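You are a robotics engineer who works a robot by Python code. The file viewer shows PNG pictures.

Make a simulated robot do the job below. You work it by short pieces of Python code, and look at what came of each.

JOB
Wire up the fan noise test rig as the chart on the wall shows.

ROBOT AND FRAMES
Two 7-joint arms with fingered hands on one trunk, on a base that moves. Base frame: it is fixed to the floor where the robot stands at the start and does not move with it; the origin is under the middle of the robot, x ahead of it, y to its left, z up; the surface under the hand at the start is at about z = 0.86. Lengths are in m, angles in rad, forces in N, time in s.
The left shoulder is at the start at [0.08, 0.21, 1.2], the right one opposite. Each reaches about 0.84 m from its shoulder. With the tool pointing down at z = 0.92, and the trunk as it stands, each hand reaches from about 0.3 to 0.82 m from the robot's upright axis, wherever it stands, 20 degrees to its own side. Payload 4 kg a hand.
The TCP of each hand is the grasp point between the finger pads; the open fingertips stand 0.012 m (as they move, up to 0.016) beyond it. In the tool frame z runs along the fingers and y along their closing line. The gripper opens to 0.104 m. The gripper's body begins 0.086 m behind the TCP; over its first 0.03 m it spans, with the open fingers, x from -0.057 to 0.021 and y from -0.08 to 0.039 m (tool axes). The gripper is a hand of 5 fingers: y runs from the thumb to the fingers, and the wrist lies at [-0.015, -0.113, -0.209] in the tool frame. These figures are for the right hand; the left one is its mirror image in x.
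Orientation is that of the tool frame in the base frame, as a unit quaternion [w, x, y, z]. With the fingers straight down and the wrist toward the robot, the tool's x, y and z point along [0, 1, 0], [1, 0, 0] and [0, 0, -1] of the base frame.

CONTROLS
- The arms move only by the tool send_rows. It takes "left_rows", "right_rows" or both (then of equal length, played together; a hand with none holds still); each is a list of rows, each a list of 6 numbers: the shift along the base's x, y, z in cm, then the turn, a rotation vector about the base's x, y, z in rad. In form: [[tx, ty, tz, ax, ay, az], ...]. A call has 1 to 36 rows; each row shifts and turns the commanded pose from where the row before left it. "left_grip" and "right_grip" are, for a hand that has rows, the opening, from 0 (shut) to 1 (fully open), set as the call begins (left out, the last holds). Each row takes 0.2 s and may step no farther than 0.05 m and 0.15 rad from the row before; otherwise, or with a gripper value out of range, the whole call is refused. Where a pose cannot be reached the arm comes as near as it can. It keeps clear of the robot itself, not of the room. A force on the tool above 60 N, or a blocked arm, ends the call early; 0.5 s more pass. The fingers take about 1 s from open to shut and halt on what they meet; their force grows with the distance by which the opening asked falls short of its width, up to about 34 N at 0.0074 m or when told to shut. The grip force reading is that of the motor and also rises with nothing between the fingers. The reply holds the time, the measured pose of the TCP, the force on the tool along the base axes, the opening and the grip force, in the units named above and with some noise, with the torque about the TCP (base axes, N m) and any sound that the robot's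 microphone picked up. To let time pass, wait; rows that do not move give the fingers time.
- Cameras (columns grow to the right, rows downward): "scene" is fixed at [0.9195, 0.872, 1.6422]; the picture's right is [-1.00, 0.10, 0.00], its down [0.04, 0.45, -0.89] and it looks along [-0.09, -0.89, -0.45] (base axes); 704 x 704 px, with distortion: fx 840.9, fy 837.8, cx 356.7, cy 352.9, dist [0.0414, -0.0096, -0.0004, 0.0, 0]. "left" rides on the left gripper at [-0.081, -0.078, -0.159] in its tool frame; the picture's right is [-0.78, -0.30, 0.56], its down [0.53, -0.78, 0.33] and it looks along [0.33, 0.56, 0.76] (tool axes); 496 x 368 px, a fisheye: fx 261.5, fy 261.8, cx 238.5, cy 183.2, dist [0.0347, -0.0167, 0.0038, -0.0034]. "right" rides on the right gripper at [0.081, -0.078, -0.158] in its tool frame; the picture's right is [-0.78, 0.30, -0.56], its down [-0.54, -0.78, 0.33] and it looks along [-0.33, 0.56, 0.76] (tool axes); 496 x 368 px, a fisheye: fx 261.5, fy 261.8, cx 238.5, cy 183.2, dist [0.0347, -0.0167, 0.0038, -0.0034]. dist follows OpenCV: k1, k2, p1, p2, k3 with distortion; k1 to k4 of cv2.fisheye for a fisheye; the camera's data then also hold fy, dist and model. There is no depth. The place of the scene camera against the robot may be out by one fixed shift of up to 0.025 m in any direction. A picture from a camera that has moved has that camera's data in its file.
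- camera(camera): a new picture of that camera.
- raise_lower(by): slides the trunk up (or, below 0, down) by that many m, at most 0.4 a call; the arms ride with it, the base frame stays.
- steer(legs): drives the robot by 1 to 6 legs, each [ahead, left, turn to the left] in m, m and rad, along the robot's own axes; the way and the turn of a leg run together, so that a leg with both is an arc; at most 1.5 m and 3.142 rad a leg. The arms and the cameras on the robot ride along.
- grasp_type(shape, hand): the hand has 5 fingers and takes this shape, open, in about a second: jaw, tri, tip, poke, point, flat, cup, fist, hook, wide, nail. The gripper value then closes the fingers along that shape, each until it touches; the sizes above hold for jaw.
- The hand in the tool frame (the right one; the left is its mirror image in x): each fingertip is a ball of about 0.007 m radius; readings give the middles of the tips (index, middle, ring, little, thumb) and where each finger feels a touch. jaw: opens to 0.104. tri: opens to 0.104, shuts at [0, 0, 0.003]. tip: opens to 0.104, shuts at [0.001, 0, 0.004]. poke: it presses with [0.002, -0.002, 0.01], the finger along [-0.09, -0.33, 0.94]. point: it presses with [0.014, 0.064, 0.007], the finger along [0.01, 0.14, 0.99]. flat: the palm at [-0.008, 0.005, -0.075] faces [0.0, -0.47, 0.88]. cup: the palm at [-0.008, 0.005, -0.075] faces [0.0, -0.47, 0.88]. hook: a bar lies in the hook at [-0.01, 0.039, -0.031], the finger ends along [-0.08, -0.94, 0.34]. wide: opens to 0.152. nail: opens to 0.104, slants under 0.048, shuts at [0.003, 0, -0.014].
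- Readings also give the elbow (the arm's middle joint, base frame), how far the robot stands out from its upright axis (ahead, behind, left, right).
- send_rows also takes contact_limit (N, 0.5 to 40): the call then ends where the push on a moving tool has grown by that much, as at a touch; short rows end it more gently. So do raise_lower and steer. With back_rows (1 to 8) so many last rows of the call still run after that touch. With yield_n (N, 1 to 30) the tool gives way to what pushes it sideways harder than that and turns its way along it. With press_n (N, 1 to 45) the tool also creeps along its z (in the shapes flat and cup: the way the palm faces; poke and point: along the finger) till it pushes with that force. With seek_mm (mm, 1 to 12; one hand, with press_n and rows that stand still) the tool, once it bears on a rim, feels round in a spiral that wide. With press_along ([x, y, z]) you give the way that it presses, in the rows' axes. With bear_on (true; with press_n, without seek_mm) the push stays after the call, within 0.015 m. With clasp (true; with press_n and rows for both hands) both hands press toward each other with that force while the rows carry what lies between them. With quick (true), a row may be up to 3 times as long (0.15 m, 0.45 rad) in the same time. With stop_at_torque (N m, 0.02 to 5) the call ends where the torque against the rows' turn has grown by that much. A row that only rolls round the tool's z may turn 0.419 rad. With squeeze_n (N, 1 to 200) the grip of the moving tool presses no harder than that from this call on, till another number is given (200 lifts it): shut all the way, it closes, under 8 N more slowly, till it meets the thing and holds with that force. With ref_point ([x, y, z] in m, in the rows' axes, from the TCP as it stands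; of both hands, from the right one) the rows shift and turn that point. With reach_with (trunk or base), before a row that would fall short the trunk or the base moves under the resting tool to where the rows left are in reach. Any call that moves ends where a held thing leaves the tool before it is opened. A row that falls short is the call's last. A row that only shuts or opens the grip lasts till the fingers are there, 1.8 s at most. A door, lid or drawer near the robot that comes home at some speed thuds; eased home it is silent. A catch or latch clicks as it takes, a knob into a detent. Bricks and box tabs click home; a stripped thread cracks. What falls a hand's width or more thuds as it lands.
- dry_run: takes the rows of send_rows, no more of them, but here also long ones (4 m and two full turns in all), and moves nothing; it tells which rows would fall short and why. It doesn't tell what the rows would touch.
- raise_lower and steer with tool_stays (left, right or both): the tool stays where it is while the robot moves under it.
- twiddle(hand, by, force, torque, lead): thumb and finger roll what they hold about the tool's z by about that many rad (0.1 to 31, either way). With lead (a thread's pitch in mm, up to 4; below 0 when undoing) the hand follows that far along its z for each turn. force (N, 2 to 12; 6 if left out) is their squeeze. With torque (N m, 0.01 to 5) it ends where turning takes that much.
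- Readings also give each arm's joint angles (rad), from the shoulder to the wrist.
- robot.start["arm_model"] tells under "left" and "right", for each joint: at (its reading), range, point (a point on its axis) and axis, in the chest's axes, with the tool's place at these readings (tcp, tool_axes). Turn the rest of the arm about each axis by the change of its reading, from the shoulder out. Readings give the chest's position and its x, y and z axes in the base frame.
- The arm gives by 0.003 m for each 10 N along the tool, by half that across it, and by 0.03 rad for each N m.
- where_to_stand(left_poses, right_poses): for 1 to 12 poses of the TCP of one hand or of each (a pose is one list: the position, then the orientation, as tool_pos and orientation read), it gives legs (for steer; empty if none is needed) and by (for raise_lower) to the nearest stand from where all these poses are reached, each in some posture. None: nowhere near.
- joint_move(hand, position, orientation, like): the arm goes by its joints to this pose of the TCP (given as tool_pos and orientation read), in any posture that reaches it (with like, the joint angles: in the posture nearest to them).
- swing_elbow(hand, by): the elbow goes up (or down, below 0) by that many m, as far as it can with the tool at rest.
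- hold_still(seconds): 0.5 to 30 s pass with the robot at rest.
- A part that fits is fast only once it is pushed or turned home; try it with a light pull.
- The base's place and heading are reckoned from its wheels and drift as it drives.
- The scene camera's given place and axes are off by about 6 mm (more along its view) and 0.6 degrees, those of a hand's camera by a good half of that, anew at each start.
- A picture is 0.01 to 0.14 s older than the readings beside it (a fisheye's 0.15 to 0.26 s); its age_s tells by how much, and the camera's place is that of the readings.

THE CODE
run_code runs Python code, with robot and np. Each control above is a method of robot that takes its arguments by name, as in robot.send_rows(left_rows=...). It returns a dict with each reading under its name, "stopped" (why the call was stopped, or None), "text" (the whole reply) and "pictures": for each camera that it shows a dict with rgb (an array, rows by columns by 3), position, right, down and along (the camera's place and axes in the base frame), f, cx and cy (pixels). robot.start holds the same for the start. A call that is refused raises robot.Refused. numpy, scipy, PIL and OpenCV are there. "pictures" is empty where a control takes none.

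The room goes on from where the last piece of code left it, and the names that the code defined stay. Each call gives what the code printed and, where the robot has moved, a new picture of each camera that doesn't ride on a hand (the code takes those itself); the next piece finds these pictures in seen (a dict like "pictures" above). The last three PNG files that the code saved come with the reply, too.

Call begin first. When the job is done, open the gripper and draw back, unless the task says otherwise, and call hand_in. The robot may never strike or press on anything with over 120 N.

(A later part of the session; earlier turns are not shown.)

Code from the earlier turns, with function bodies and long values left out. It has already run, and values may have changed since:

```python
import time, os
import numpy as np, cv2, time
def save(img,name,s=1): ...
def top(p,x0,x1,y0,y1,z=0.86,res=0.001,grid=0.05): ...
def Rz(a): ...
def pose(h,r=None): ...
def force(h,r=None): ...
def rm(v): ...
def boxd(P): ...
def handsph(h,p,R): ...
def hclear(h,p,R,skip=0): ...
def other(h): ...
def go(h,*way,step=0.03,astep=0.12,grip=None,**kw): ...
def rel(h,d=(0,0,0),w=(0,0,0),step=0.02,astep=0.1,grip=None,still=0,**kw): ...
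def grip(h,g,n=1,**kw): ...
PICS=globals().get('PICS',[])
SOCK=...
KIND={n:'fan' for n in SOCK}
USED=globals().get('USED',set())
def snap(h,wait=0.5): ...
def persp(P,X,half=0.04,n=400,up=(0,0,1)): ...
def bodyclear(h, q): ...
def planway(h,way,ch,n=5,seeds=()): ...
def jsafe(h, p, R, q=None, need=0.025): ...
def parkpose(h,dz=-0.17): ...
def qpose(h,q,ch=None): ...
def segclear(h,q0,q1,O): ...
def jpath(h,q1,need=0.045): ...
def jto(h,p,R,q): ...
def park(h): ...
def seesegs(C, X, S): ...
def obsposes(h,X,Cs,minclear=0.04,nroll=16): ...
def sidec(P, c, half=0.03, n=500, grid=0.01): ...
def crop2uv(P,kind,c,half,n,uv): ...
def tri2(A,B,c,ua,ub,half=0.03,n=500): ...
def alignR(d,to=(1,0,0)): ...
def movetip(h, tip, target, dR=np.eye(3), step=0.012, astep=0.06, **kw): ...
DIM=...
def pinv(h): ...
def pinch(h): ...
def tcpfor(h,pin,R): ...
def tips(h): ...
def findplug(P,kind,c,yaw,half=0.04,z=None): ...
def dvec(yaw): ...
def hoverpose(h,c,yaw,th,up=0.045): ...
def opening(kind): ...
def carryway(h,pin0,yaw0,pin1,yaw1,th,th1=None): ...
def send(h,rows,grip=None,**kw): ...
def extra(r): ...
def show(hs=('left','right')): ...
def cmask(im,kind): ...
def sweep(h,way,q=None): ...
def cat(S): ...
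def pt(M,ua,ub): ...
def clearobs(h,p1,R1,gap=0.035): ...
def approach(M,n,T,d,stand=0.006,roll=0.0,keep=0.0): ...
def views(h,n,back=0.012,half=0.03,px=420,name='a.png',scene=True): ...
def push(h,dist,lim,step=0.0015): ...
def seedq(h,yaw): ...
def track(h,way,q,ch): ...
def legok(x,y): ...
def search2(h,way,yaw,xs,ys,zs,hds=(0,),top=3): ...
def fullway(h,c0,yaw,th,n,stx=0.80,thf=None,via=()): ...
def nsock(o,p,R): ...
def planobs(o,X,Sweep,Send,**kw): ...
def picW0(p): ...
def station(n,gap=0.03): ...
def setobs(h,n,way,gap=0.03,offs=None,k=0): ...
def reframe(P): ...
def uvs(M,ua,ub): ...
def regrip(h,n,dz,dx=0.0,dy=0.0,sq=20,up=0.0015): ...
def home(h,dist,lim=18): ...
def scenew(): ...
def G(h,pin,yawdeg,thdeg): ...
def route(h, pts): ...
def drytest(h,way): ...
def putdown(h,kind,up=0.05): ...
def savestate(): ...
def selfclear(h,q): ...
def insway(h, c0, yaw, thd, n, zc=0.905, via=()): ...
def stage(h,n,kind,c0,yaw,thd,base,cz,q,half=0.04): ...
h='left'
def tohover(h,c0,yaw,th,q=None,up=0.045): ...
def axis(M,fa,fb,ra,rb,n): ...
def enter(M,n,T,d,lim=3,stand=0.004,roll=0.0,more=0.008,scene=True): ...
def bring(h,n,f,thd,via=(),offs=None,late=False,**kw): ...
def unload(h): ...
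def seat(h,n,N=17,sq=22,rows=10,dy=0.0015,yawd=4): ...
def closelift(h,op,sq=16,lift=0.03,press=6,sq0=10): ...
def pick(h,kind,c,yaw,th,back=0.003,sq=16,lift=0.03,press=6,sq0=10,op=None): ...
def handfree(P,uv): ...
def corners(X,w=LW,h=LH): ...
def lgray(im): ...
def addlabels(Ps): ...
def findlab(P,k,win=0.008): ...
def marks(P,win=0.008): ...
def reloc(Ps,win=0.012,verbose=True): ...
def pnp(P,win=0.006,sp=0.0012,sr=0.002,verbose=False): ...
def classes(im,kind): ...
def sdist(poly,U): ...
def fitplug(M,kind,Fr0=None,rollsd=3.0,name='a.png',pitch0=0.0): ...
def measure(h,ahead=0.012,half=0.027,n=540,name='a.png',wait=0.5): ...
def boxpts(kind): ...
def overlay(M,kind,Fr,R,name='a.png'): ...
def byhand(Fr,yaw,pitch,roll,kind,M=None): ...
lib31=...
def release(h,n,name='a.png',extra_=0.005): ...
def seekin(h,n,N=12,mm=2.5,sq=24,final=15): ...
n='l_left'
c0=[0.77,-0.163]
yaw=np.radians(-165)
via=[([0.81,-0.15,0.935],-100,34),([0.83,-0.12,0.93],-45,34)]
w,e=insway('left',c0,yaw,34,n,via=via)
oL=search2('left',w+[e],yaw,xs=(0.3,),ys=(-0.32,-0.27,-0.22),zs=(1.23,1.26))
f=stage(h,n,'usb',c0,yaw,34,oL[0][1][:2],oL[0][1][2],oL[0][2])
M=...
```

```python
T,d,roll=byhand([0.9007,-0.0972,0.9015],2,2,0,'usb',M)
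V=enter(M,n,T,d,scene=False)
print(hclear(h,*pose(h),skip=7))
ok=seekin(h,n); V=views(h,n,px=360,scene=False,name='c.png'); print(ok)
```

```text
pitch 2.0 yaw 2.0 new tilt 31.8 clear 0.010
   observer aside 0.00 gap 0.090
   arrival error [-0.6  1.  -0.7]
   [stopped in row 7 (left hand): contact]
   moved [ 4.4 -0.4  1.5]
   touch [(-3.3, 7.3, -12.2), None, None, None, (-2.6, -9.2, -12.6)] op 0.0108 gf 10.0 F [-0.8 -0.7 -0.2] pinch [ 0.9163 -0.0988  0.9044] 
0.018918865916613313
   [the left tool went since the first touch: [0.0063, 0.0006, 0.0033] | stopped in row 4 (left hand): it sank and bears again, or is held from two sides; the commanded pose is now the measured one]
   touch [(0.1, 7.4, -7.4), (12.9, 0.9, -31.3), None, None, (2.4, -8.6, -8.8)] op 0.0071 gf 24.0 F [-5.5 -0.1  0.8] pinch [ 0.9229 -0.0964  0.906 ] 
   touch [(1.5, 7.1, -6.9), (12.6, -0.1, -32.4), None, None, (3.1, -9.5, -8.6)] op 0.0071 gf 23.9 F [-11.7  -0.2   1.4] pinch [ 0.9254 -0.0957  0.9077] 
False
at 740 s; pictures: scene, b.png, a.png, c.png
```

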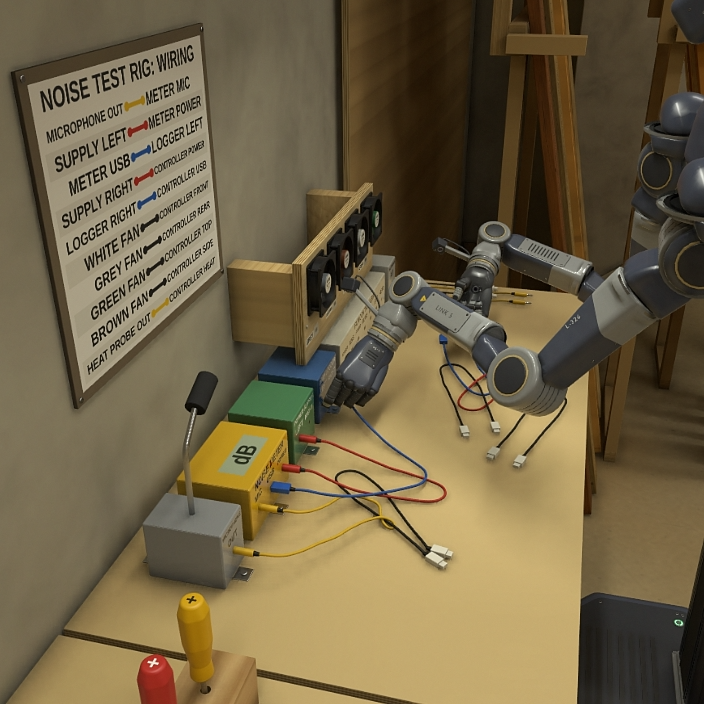

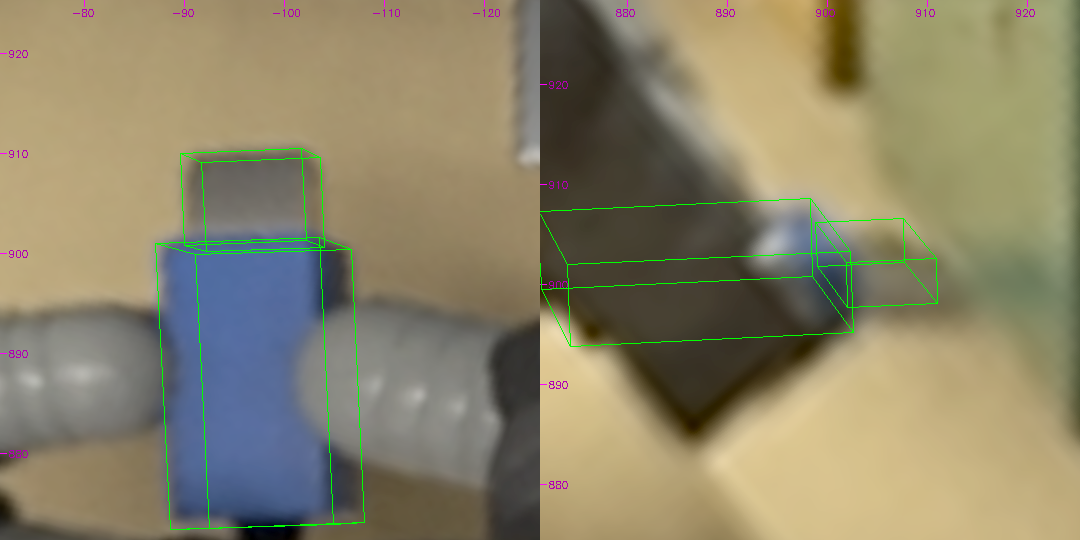

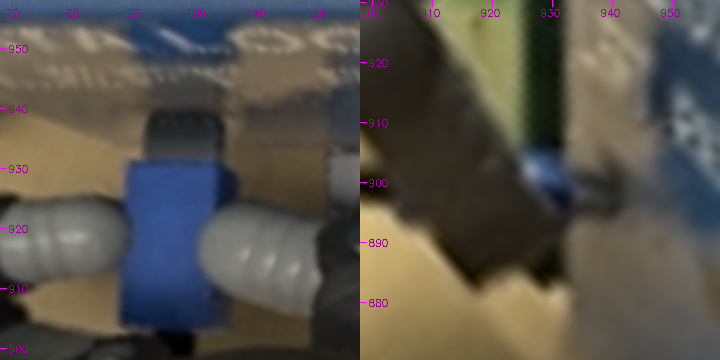

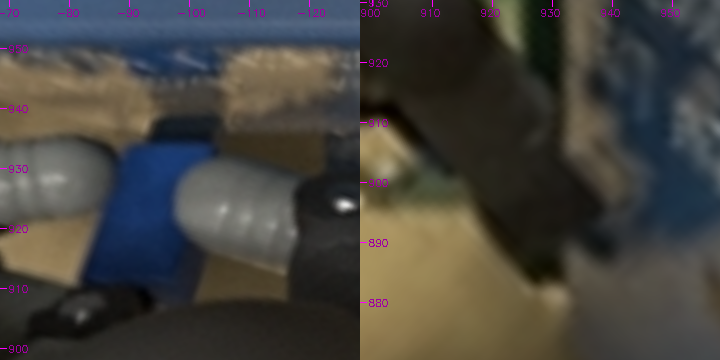

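```python
rel(h,[-0.012,0,0],step=0.003); grip(h,0.0,squeeze_n=12); tips(h)
go(h,G(h,[0.87,-0.0985,0.90],0,32),step=0.012)
r=rel(h,[0,0,-0.034],step=0.003,contact_limit=3); tips(h)
grip(h,0.26); rel(h,[-0.03,-0.012,0.035],step=0.015)
A=snap(h); f,im=findplug(A,'usb',[0.865,-0.098],0,half=0.045); save(im,'a.png')
```

```text
touch [(-0.6, 7.7, -6.7), None, None, None, (0.6, -9.1, -9.5)] op 0.0069 gf 5.7 F [-0.   0.  -0.3] pinch [ 0.9191 -0.0954  0.9063] 
   [stopped in row 11 (left hand): contact]
   touch [(-0.4, 6.3, -7.0), None, None, None, (0.6, -10.0, -7.7)] op 0.0073 gf 5.4 F [0.8 0.4 0. ] pinch [ 0.8702 -0.0986  0.8752] 
   plug usb [ 0.8669 -0.0971] yaw -11.0 len 29.4 wid 17.0
at 751 s; pictures: scene, a.png
```

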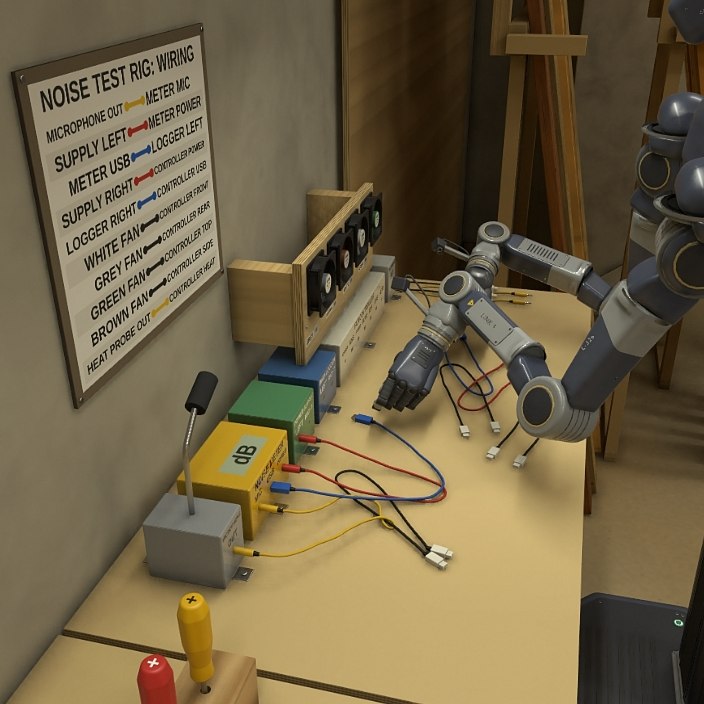

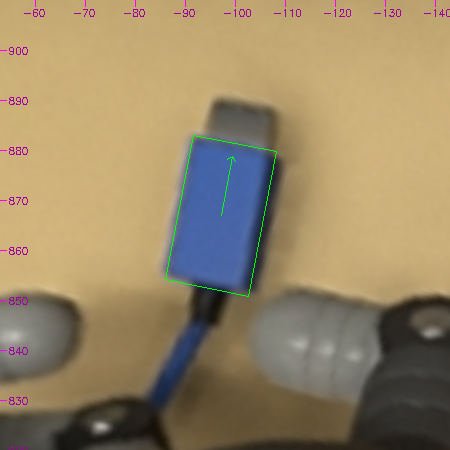

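```python
lib32=r'''
OFFS=[(-0.05,0.25,0.06),(-0.06,0.28,0.07),(-0.08,0.30,0.09),(-0.06,0.33,0.08),(-0.09,0.34,0.11),(-0.08,0.38,0.10),(-0.10,0.4,0.14)]
def near(M,n,T,d,stand=0.006,roll=0.0,keep=0.0):
    if not approach(M,n,T,d,stand=stand,roll=roll,keep=keep): return None
    return remeasure(M['h'],n,stand,keep)
def remeasure(h,n,stand,keep=0.0,name='a.png'):
    kind=KIND[n]; B=snap(other(h)); A=snap(h,0); A,na=pnp(A); B,nb=pnp(B); tips(h); print('   marks',na,nb)
    M=dict(A=A,B=B,c=SOCK[n]-[stand+0.008,0,0],half=0.02,n=520,h=h); R=rm([0,-keep,0])
    overlay(M,kind,SOCK[n]-[stand,0,0]-R[:,0]*DIM[kind]['T'],R,name); return M
'''
open('lib32.py','w').write(lib32); exec(lib32)
cen,yw=f
w,e=insway(h,cen,yw,32,n)
setobs(h,n,w+[e])
if pick(h,'usb',cen,yw,np.radians(32),sq=20):
    go(h,w[-1],step=0.012,astep=0.08); M=measure(h,half=0.025,n=550)
    T,d,roll=byhand(pinch(h)+[0.017,0,-0.004],0,0,0,'usb',M); print(pinch(h)+[0.017,0,-0.004]); os.remove('a.png')
```

```text
obs 9 3.6 [ 0.715  -0.2761  0.996 ] [-0.06  0.96  0.28] [ 0.85  0.38 -0.79  1.48  1.53 -1.84  1.85] (-0.09, 0.34, 0.11) (60, 90) socks 2
   [stopped in row 5 (left hand): contact]
   touch [(-0.7, 12.0, -9.8), None, None, None, (-1.8, -14.9, -9.9)] op 0.0131 gf 8.6 F [-0.3  0.6  6.1] pinch [ 0.8635 -0.0941  0.8687] 
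   touch [(-2.7, 6.4, -9.8), None, None, None, (-2.0, -9.3, -11.1)] op 0.009 gf 8.8 F [ 0.   0.  -0.1] pinch [ 0.8631 -0.0943  0.8946] 
   touch [(-2.0, 7.5, -9.8), None, None, None, (-2.3, -8.9, -10.6)] op 0.009 gf 9.3 F [ 0.1  0.1 -0.2] pinch [ 0.8852 -0.0984  0.9051] 
   marks seen 7 7 c [ 0.8972 -0.0984  0.9021]
[ 0.9022 -0.0984  0.9011]
at 761 s; pictures: scene, b.png
```

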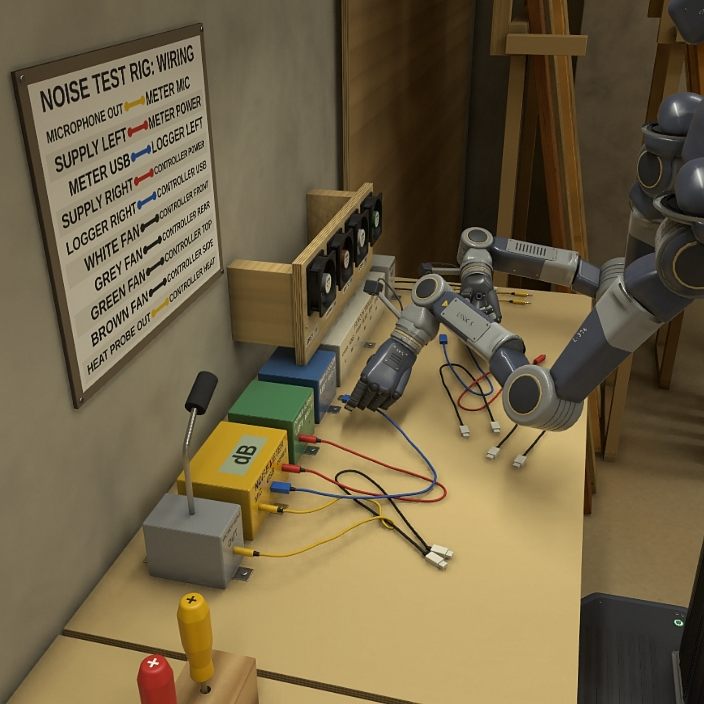

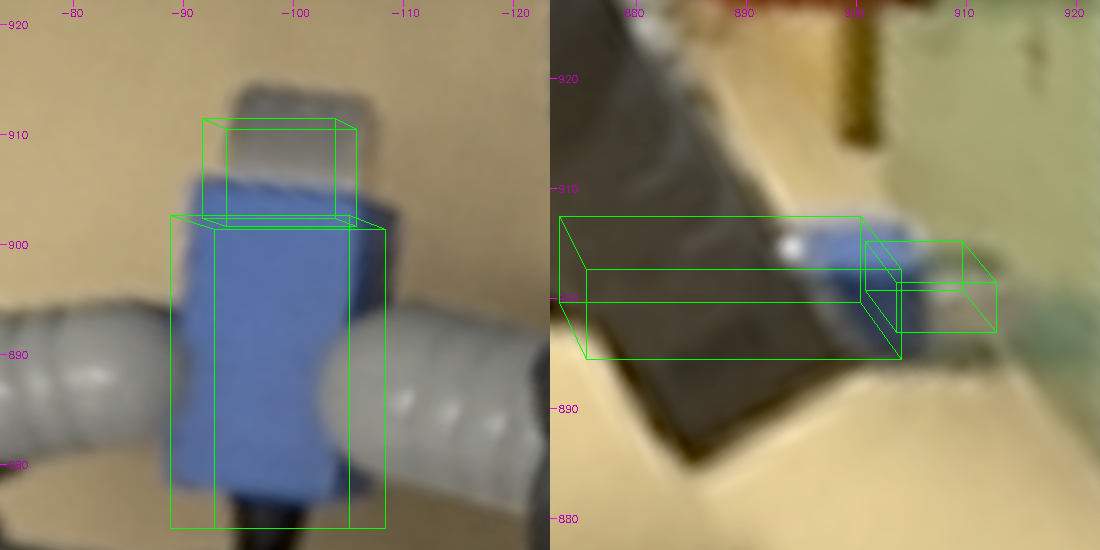

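```python
T,d,roll=byhand([0.9045,-0.1003,0.9011],-6.5,1.5,0,'usb')
M2=near(M,n,T,d,stand=0.005)
```

```text
pitch 1.5 yaw -6.5 new tilt 30.5 clear 0.000
   observer aside 0.00 gap 0.068
   arrival error [ 1.7 -1.  -0.1]
   touch [(-1.9, 7.5, -10.1), None, None, None, (-1.9, -8.8, -10.2)] op 0.009 gf 9.3 F [-0.  -0.  -0.1] pinch [ 0.9082 -0.1004  0.9047] 
   marks 2 4
at 763 s; pictures: scene, a.png
```

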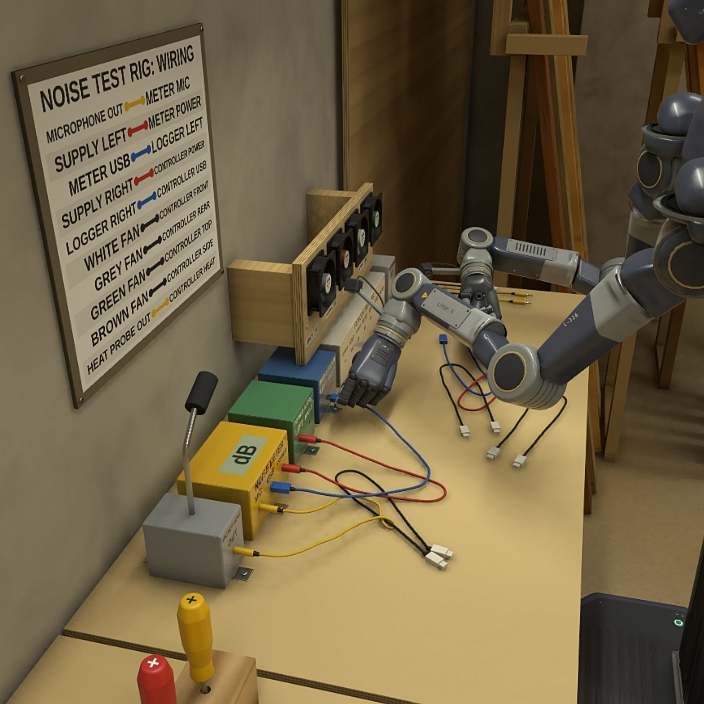

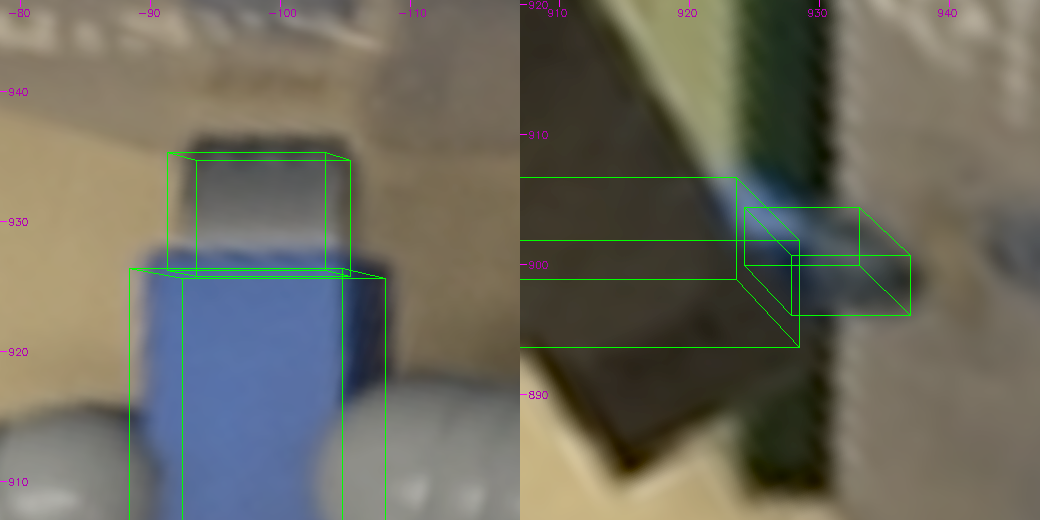

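```python
def nudge(h,n,stand,dy=0,dz=0,yawd=0,pitchd=0,dx=0):
    T=SOCK[n]-[stand,0,0]; movetip(h,T,T+np.array([dx,dy,dz])/1000,Rz(np.radians(yawd))@rm([0,-np.radians(pitchd),0]),step=0.002,astep=0.04)
nudge(h,n,0.004,dy=0.8,yawd=1.5)
m,r=push(h,0.012,2.5,step=0.0008)
M2=remeasure(h,n,-0.002)
```

```text
[stopped in row 11 (left hand): contact]
   moved [ 6.7 -0.4 -0.5]
   touch [(-2.7, 6.7, -12.5), None, None, None, (-3.4, -10.2, -12.0)] op 0.0084 gf 11.8 F [-0.1 -0.8  0.6] pinch [ 0.9135 -0.0997  0.905 ] 
   touch [(-2.7, 7.2, -13.2), None, None, None, (-5.1, -9.9, -11.2)] op 0.0091 gf 9.4 F [ 0.2 -1.3 -0.3] pinch [ 0.9132 -0.0996  0.9046] 
   marks 2 5
at 767 s; pictures: scene, a.png
```

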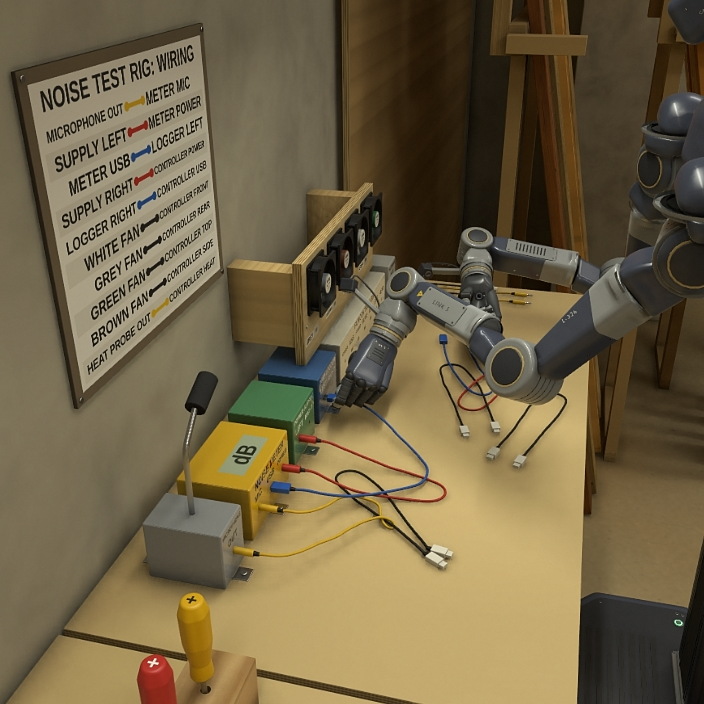

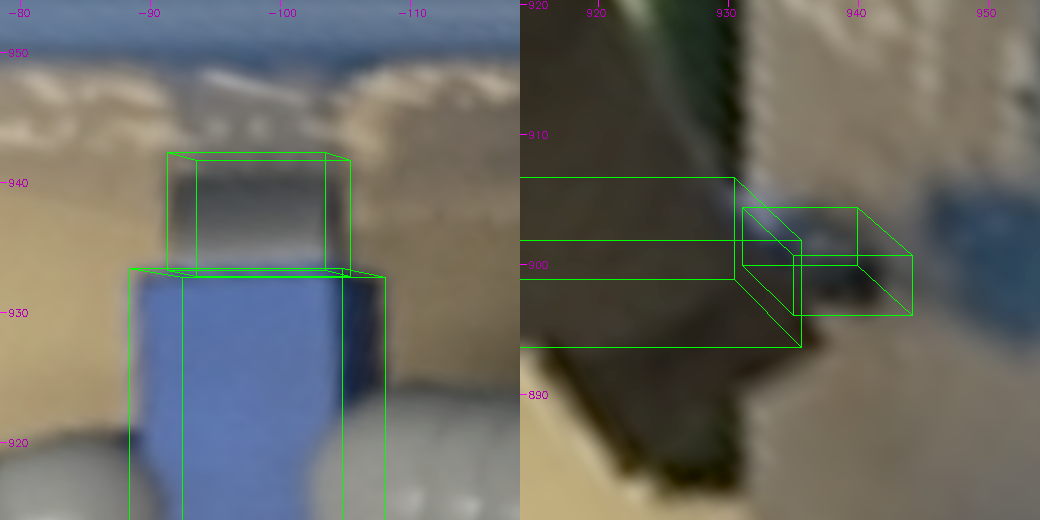

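```python
grip(h,0.0,squeeze_n=24)
r=send(h,[[0.]*6]*8,press_n=8,press_along=[1,0,0]); tips(h)
if 'heard' not in r and not r['stopped']: r=send(h,[[0.]*6]*8,press_n=12,press_along=[1,0,0]); tips(h)
M2=remeasure(h,n,-0.009)
```

```text
touch [(-1.6, 7.2, -11.1), None, None, None, (-1.8, -9.0, -11.7)] op 0.0088 gf 24.2 F [-5.  -1.9  0.5] pinch [ 0.9171 -0.1002  0.9068] 
   touch [(-1.7, 6.8, -12.1), None, None, None, (-0.9, -8.2, -10.8)] op 0.0088 gf 24.0 F [-9.3 -2.3  1.4] pinch [ 0.9215 -0.1005  0.9055] 
   touch [(-0.4, 7.2, -10.9), None, None, None, (-0.7, -9.0, -10.7)] op 0.0088 gf 24.3 F [-8.2 -2.8  0.8] pinch [ 0.9215 -0.1004  0.9057] 
   marks 2 3
at 772 s; pictures: scene, a.png
```

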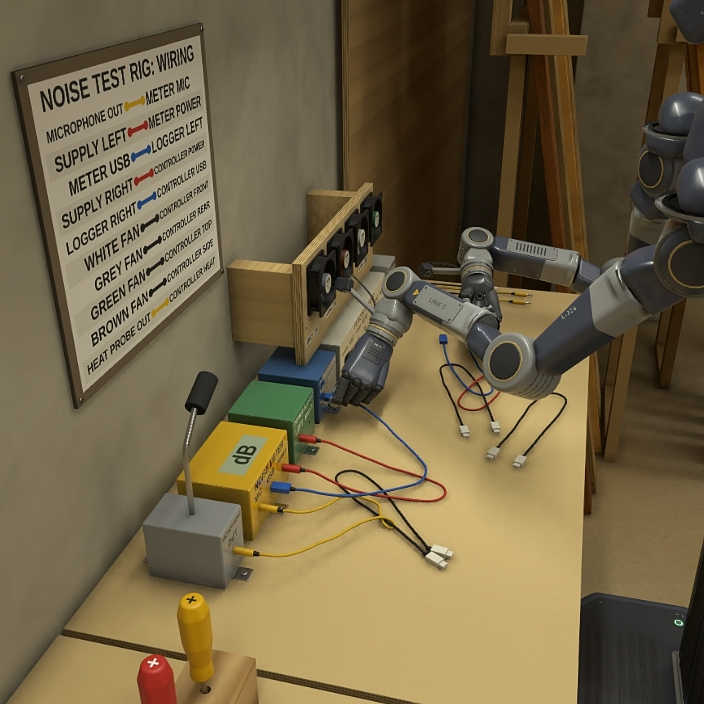

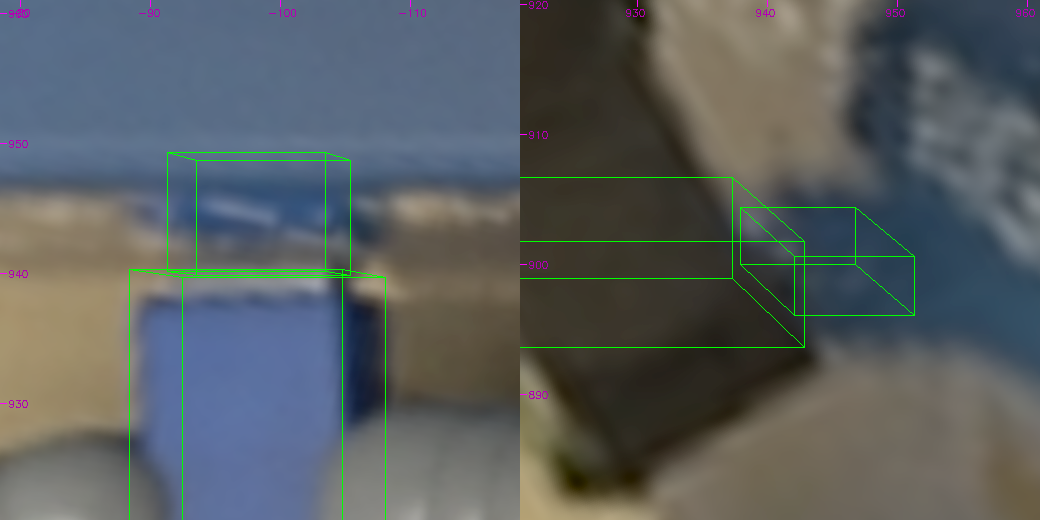

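```python
rel(h,[0,-0.0008,0],still=1)
r=send(h,[[0.]*6]*9,press_n=16,press_along=[1,0,0]); tips(h)
if 'snap' in str(r.get('heard','')): release(h,n,extra_=0.007)
else: M2=remeasure(h,n,-0.009)
```

```text
[heard: snap]
   touch [(-0.4, 7.4, -11.5), None, None, None, (-2.4, -9.0, -9.9)] op 0.0093 gf 23.9 F [-13.4  -1.1   1.2] pinch [ 0.9241 -0.1012  0.9036] HEARD snap
at 780 s; pictures: scene, a.png
```

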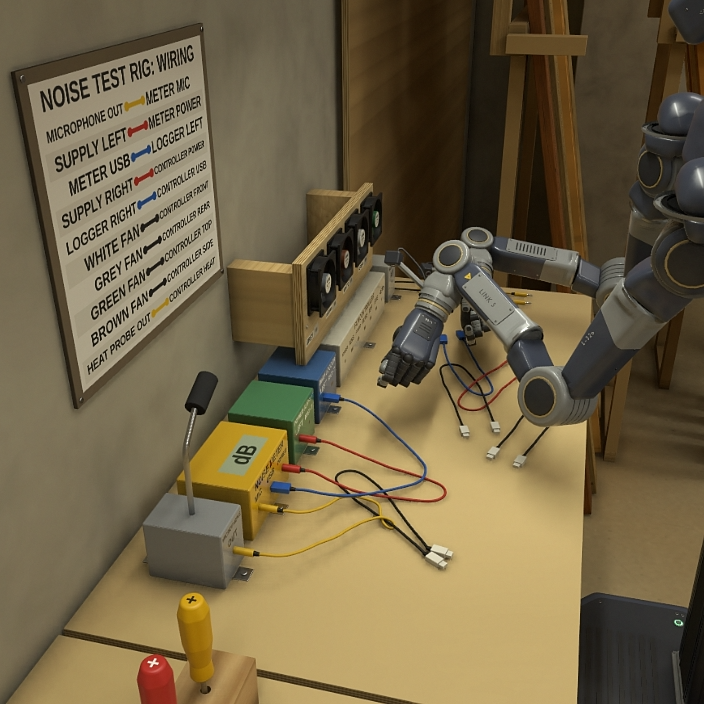

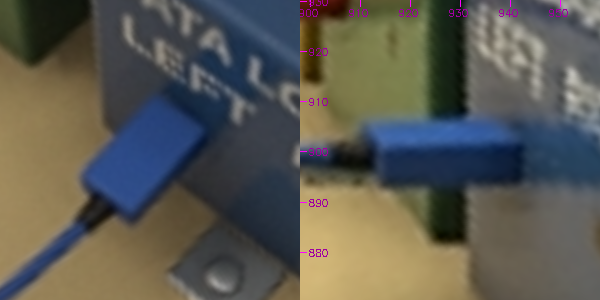

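```python
savestate()
rel('right',[-0.02,-0.15,0.08],step=0.045); rel('left',[-0.1,0.1,0.1],step=0.045); park('left')
h='right'; n='c_side'; c0=[0.695,-0.10]; yaw=np.radians(110)
wX=route(h,[([0.695,-0.10,0.868],110,30),([0.695,-0.10,0.90],110,30),([0.84,-0.30,0.96],50,30),([0.85,-0.52,1.03],10,32),([0.82,-0.66,1.15],0,45),([0.78,-0.66,1.3],0,65)])
oR=search2(h,wX,yaw,xs=(0.22,0.28),ys=(-0.35,-0.27,-0.2,-0.1),zs=(1.3,1.38))
print([round(float(hclear(h,*x,skip=2)),3) for x in wX])
f=stage(h,n,'fan',c0,yaw,30,oR[0][1][:2],oR[0][1][2],oR[0][2]); print(drytest(h,wX))
A=PICS[-1]; save(persp(A,[c0[0],c0[1],0.865],0.03,400),'b.png')
```

```text
plan right 0.34 (0.22, -0.35, 1.3, 0.0) [-0.32  0.79 -1.11  0.84  0.52 -0.54  1.03] [ 0.08  0.82 -0.13  1.94 -0.62 -1.67  1.61] m 0.34 q2 0.67 c 0.136
  plan right 0.34 (0.22, -0.27, 1.3, 0.0) [ 0.02  0.65 -1.19  1.11  0.54 -0.61  0.85] [ 0.39  0.83 -0.19  1.91 -0.35 -1.59  1.58] m 0.41 q2 0.56 c 0.127
  plan right 0.29 (0.22, -0.35, 1.38, 0.0) [-0.51  0.8  -1.13  0.44  0.75 -0.24  0.88] [ 0.11  0.54 -0.17  1.97 -0.64 -1.47  1.77] m 0.41 q2 0.49 c 0.138
[0.008, 0.04, 0.07, 0.071, 0.082, 0.093, 0.146, 0.253]
t 798.8 base [ 0.2233 -0.3436  0.0053] cz 1.2989
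  right [ 0.6906 -0.1272  0.8927] z [-0.17  0.47 -0.87] F [-0.3 -0.2 -0.8] op 0.024 q [-0.11  0.69 -1.08  1.13  0.5  -0.71  0.91]
   plug fan [ 0.6954 -0.1007] yaw 110.0 len 30.3 wid 14.9
True
at 799 s; pictures: scene, a.png, b.png
```

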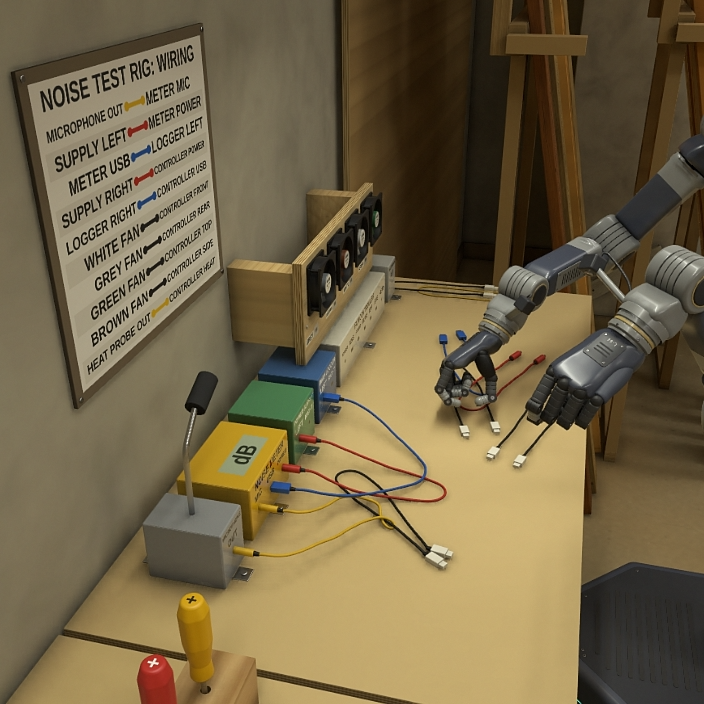

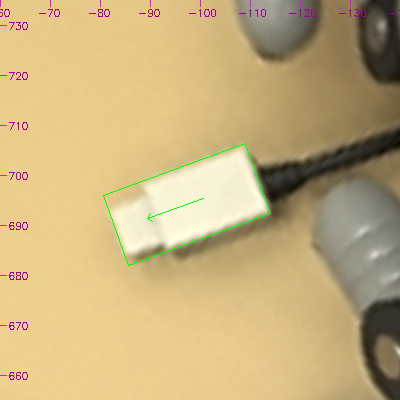

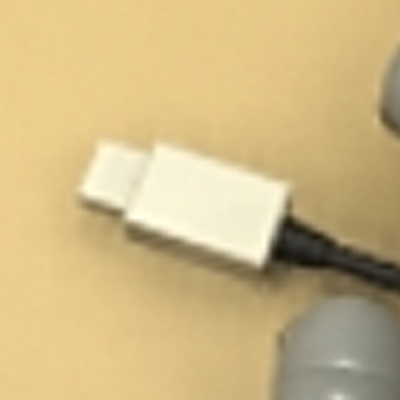

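```python
cen,yw=f; ims=[]
def scrop(box=(290,470,380,580),s=3):
    v0,v1,u0,u1=box; return cv2.resize(scenew()['rgb'][v0:v1,u0:u1],None,fx=s,fy=s,interpolation=cv2.INTER_CUBIC)
if pick(h,'fan',cen,yw,np.radians(30),sq=20):
    go(h,*wX[2:4],step=0.025,astep=0.1); tips(h)
    for x in (wX[4:6],wX[6:7]):
        r=go(h,*x,step=0.02,astep=0.1,contact_limit=2.5); tips(h); ims.append(scrop())
        if r['stopped']: break
    save(np.hstack(ims),'a.png')
```

```text
[stopped in row 5 (right hand): contact]
   touch [(0.3, 11.1, -10.0), None, None, None, (-0.5, -12.9, -10.8)] op 0.0114 gf 6.6 F [ 0.5 -0.5  5.4] pinch [ 0.6973 -0.105   0.8682] 
   touch [(1.2, 6.5, -10.8), None, None, None, (3.0, -8.2, -12.6)] op 0.01 gf 8.9 F [-0.2  0.8 -0.9] pinch [ 0.6975 -0.1056  0.8948] 
   touch [(1.0, 6.2, -11.5), None, None, None, (1.4, -7.8, -13.3)] op 0.01 gf 9.0 F [ 0.7 -0.2 -0.3] pinch [ 0.8397 -0.3011  0.9621] 
   touch [(1.9, 5.9, -11.7), None, None, None, (1.9, -7.9, -12.5)] op 0.0099 gf 9.1 F [-0.2  0.3 -0.1] pinch [ 0.8487 -0.5199  1.0287] 
   touch [(2.2, 5.8, -12.8), None, None, None, (2.0, -8.3, -11.4)] op 0.01 gf 9.1 F [ 0.4  0.6 -0.1] pinch [ 0.8197 -0.6597  1.1508]
at 829 s; pictures: scene, a.png
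```

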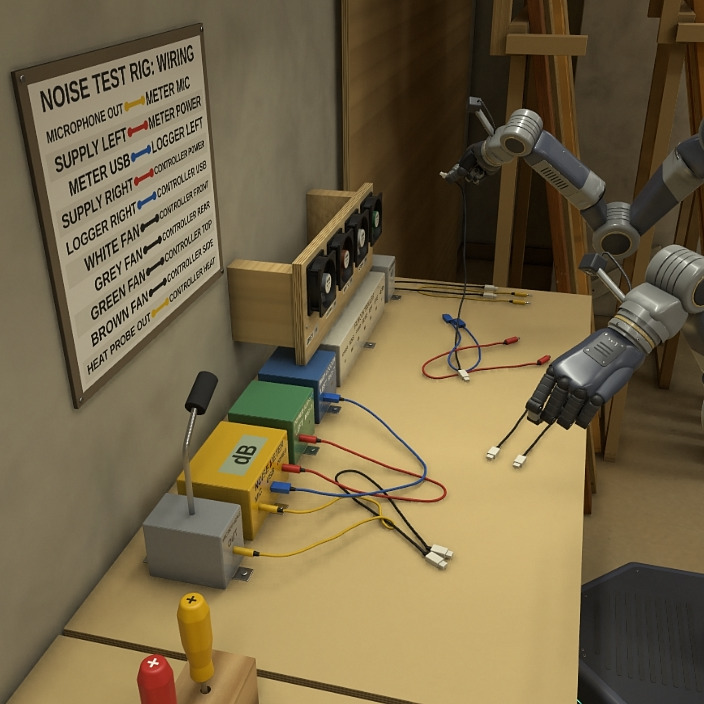

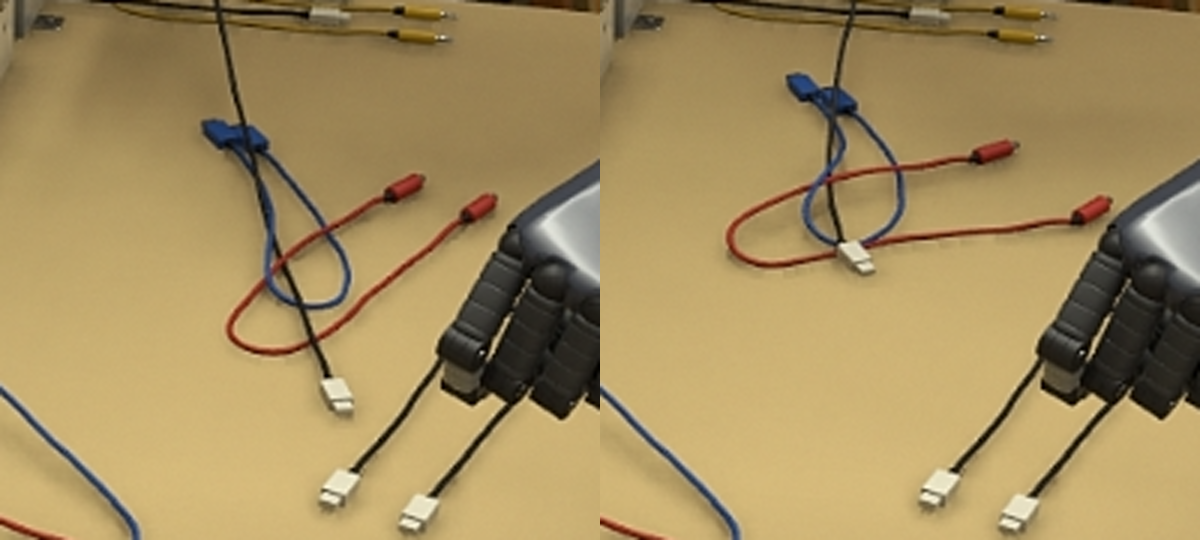

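```python
print(pose('right'), pinch('right'), force('right'))
S=scenew()
import PIL.Image as I
I.fromarray(S['rgb']).resize((1408,1408),I.LANCZOS).save('a.png')
P=snap('right'); I.fromarray(P['rgb']).resize((992,736),I.LANCZOS).save('b.png')
import inspect
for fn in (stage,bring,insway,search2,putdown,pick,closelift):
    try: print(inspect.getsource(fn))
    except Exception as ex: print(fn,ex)
```

```text
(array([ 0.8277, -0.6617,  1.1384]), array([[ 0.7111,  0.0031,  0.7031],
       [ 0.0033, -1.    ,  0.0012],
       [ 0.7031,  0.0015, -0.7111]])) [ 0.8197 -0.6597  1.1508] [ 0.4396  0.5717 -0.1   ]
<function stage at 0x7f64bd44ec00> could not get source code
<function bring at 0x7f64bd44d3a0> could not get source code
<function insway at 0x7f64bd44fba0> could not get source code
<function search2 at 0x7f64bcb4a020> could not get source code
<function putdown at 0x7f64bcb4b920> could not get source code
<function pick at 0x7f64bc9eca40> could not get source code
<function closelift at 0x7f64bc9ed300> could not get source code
at 830 s; pictures: scene, a.png, b.png
```

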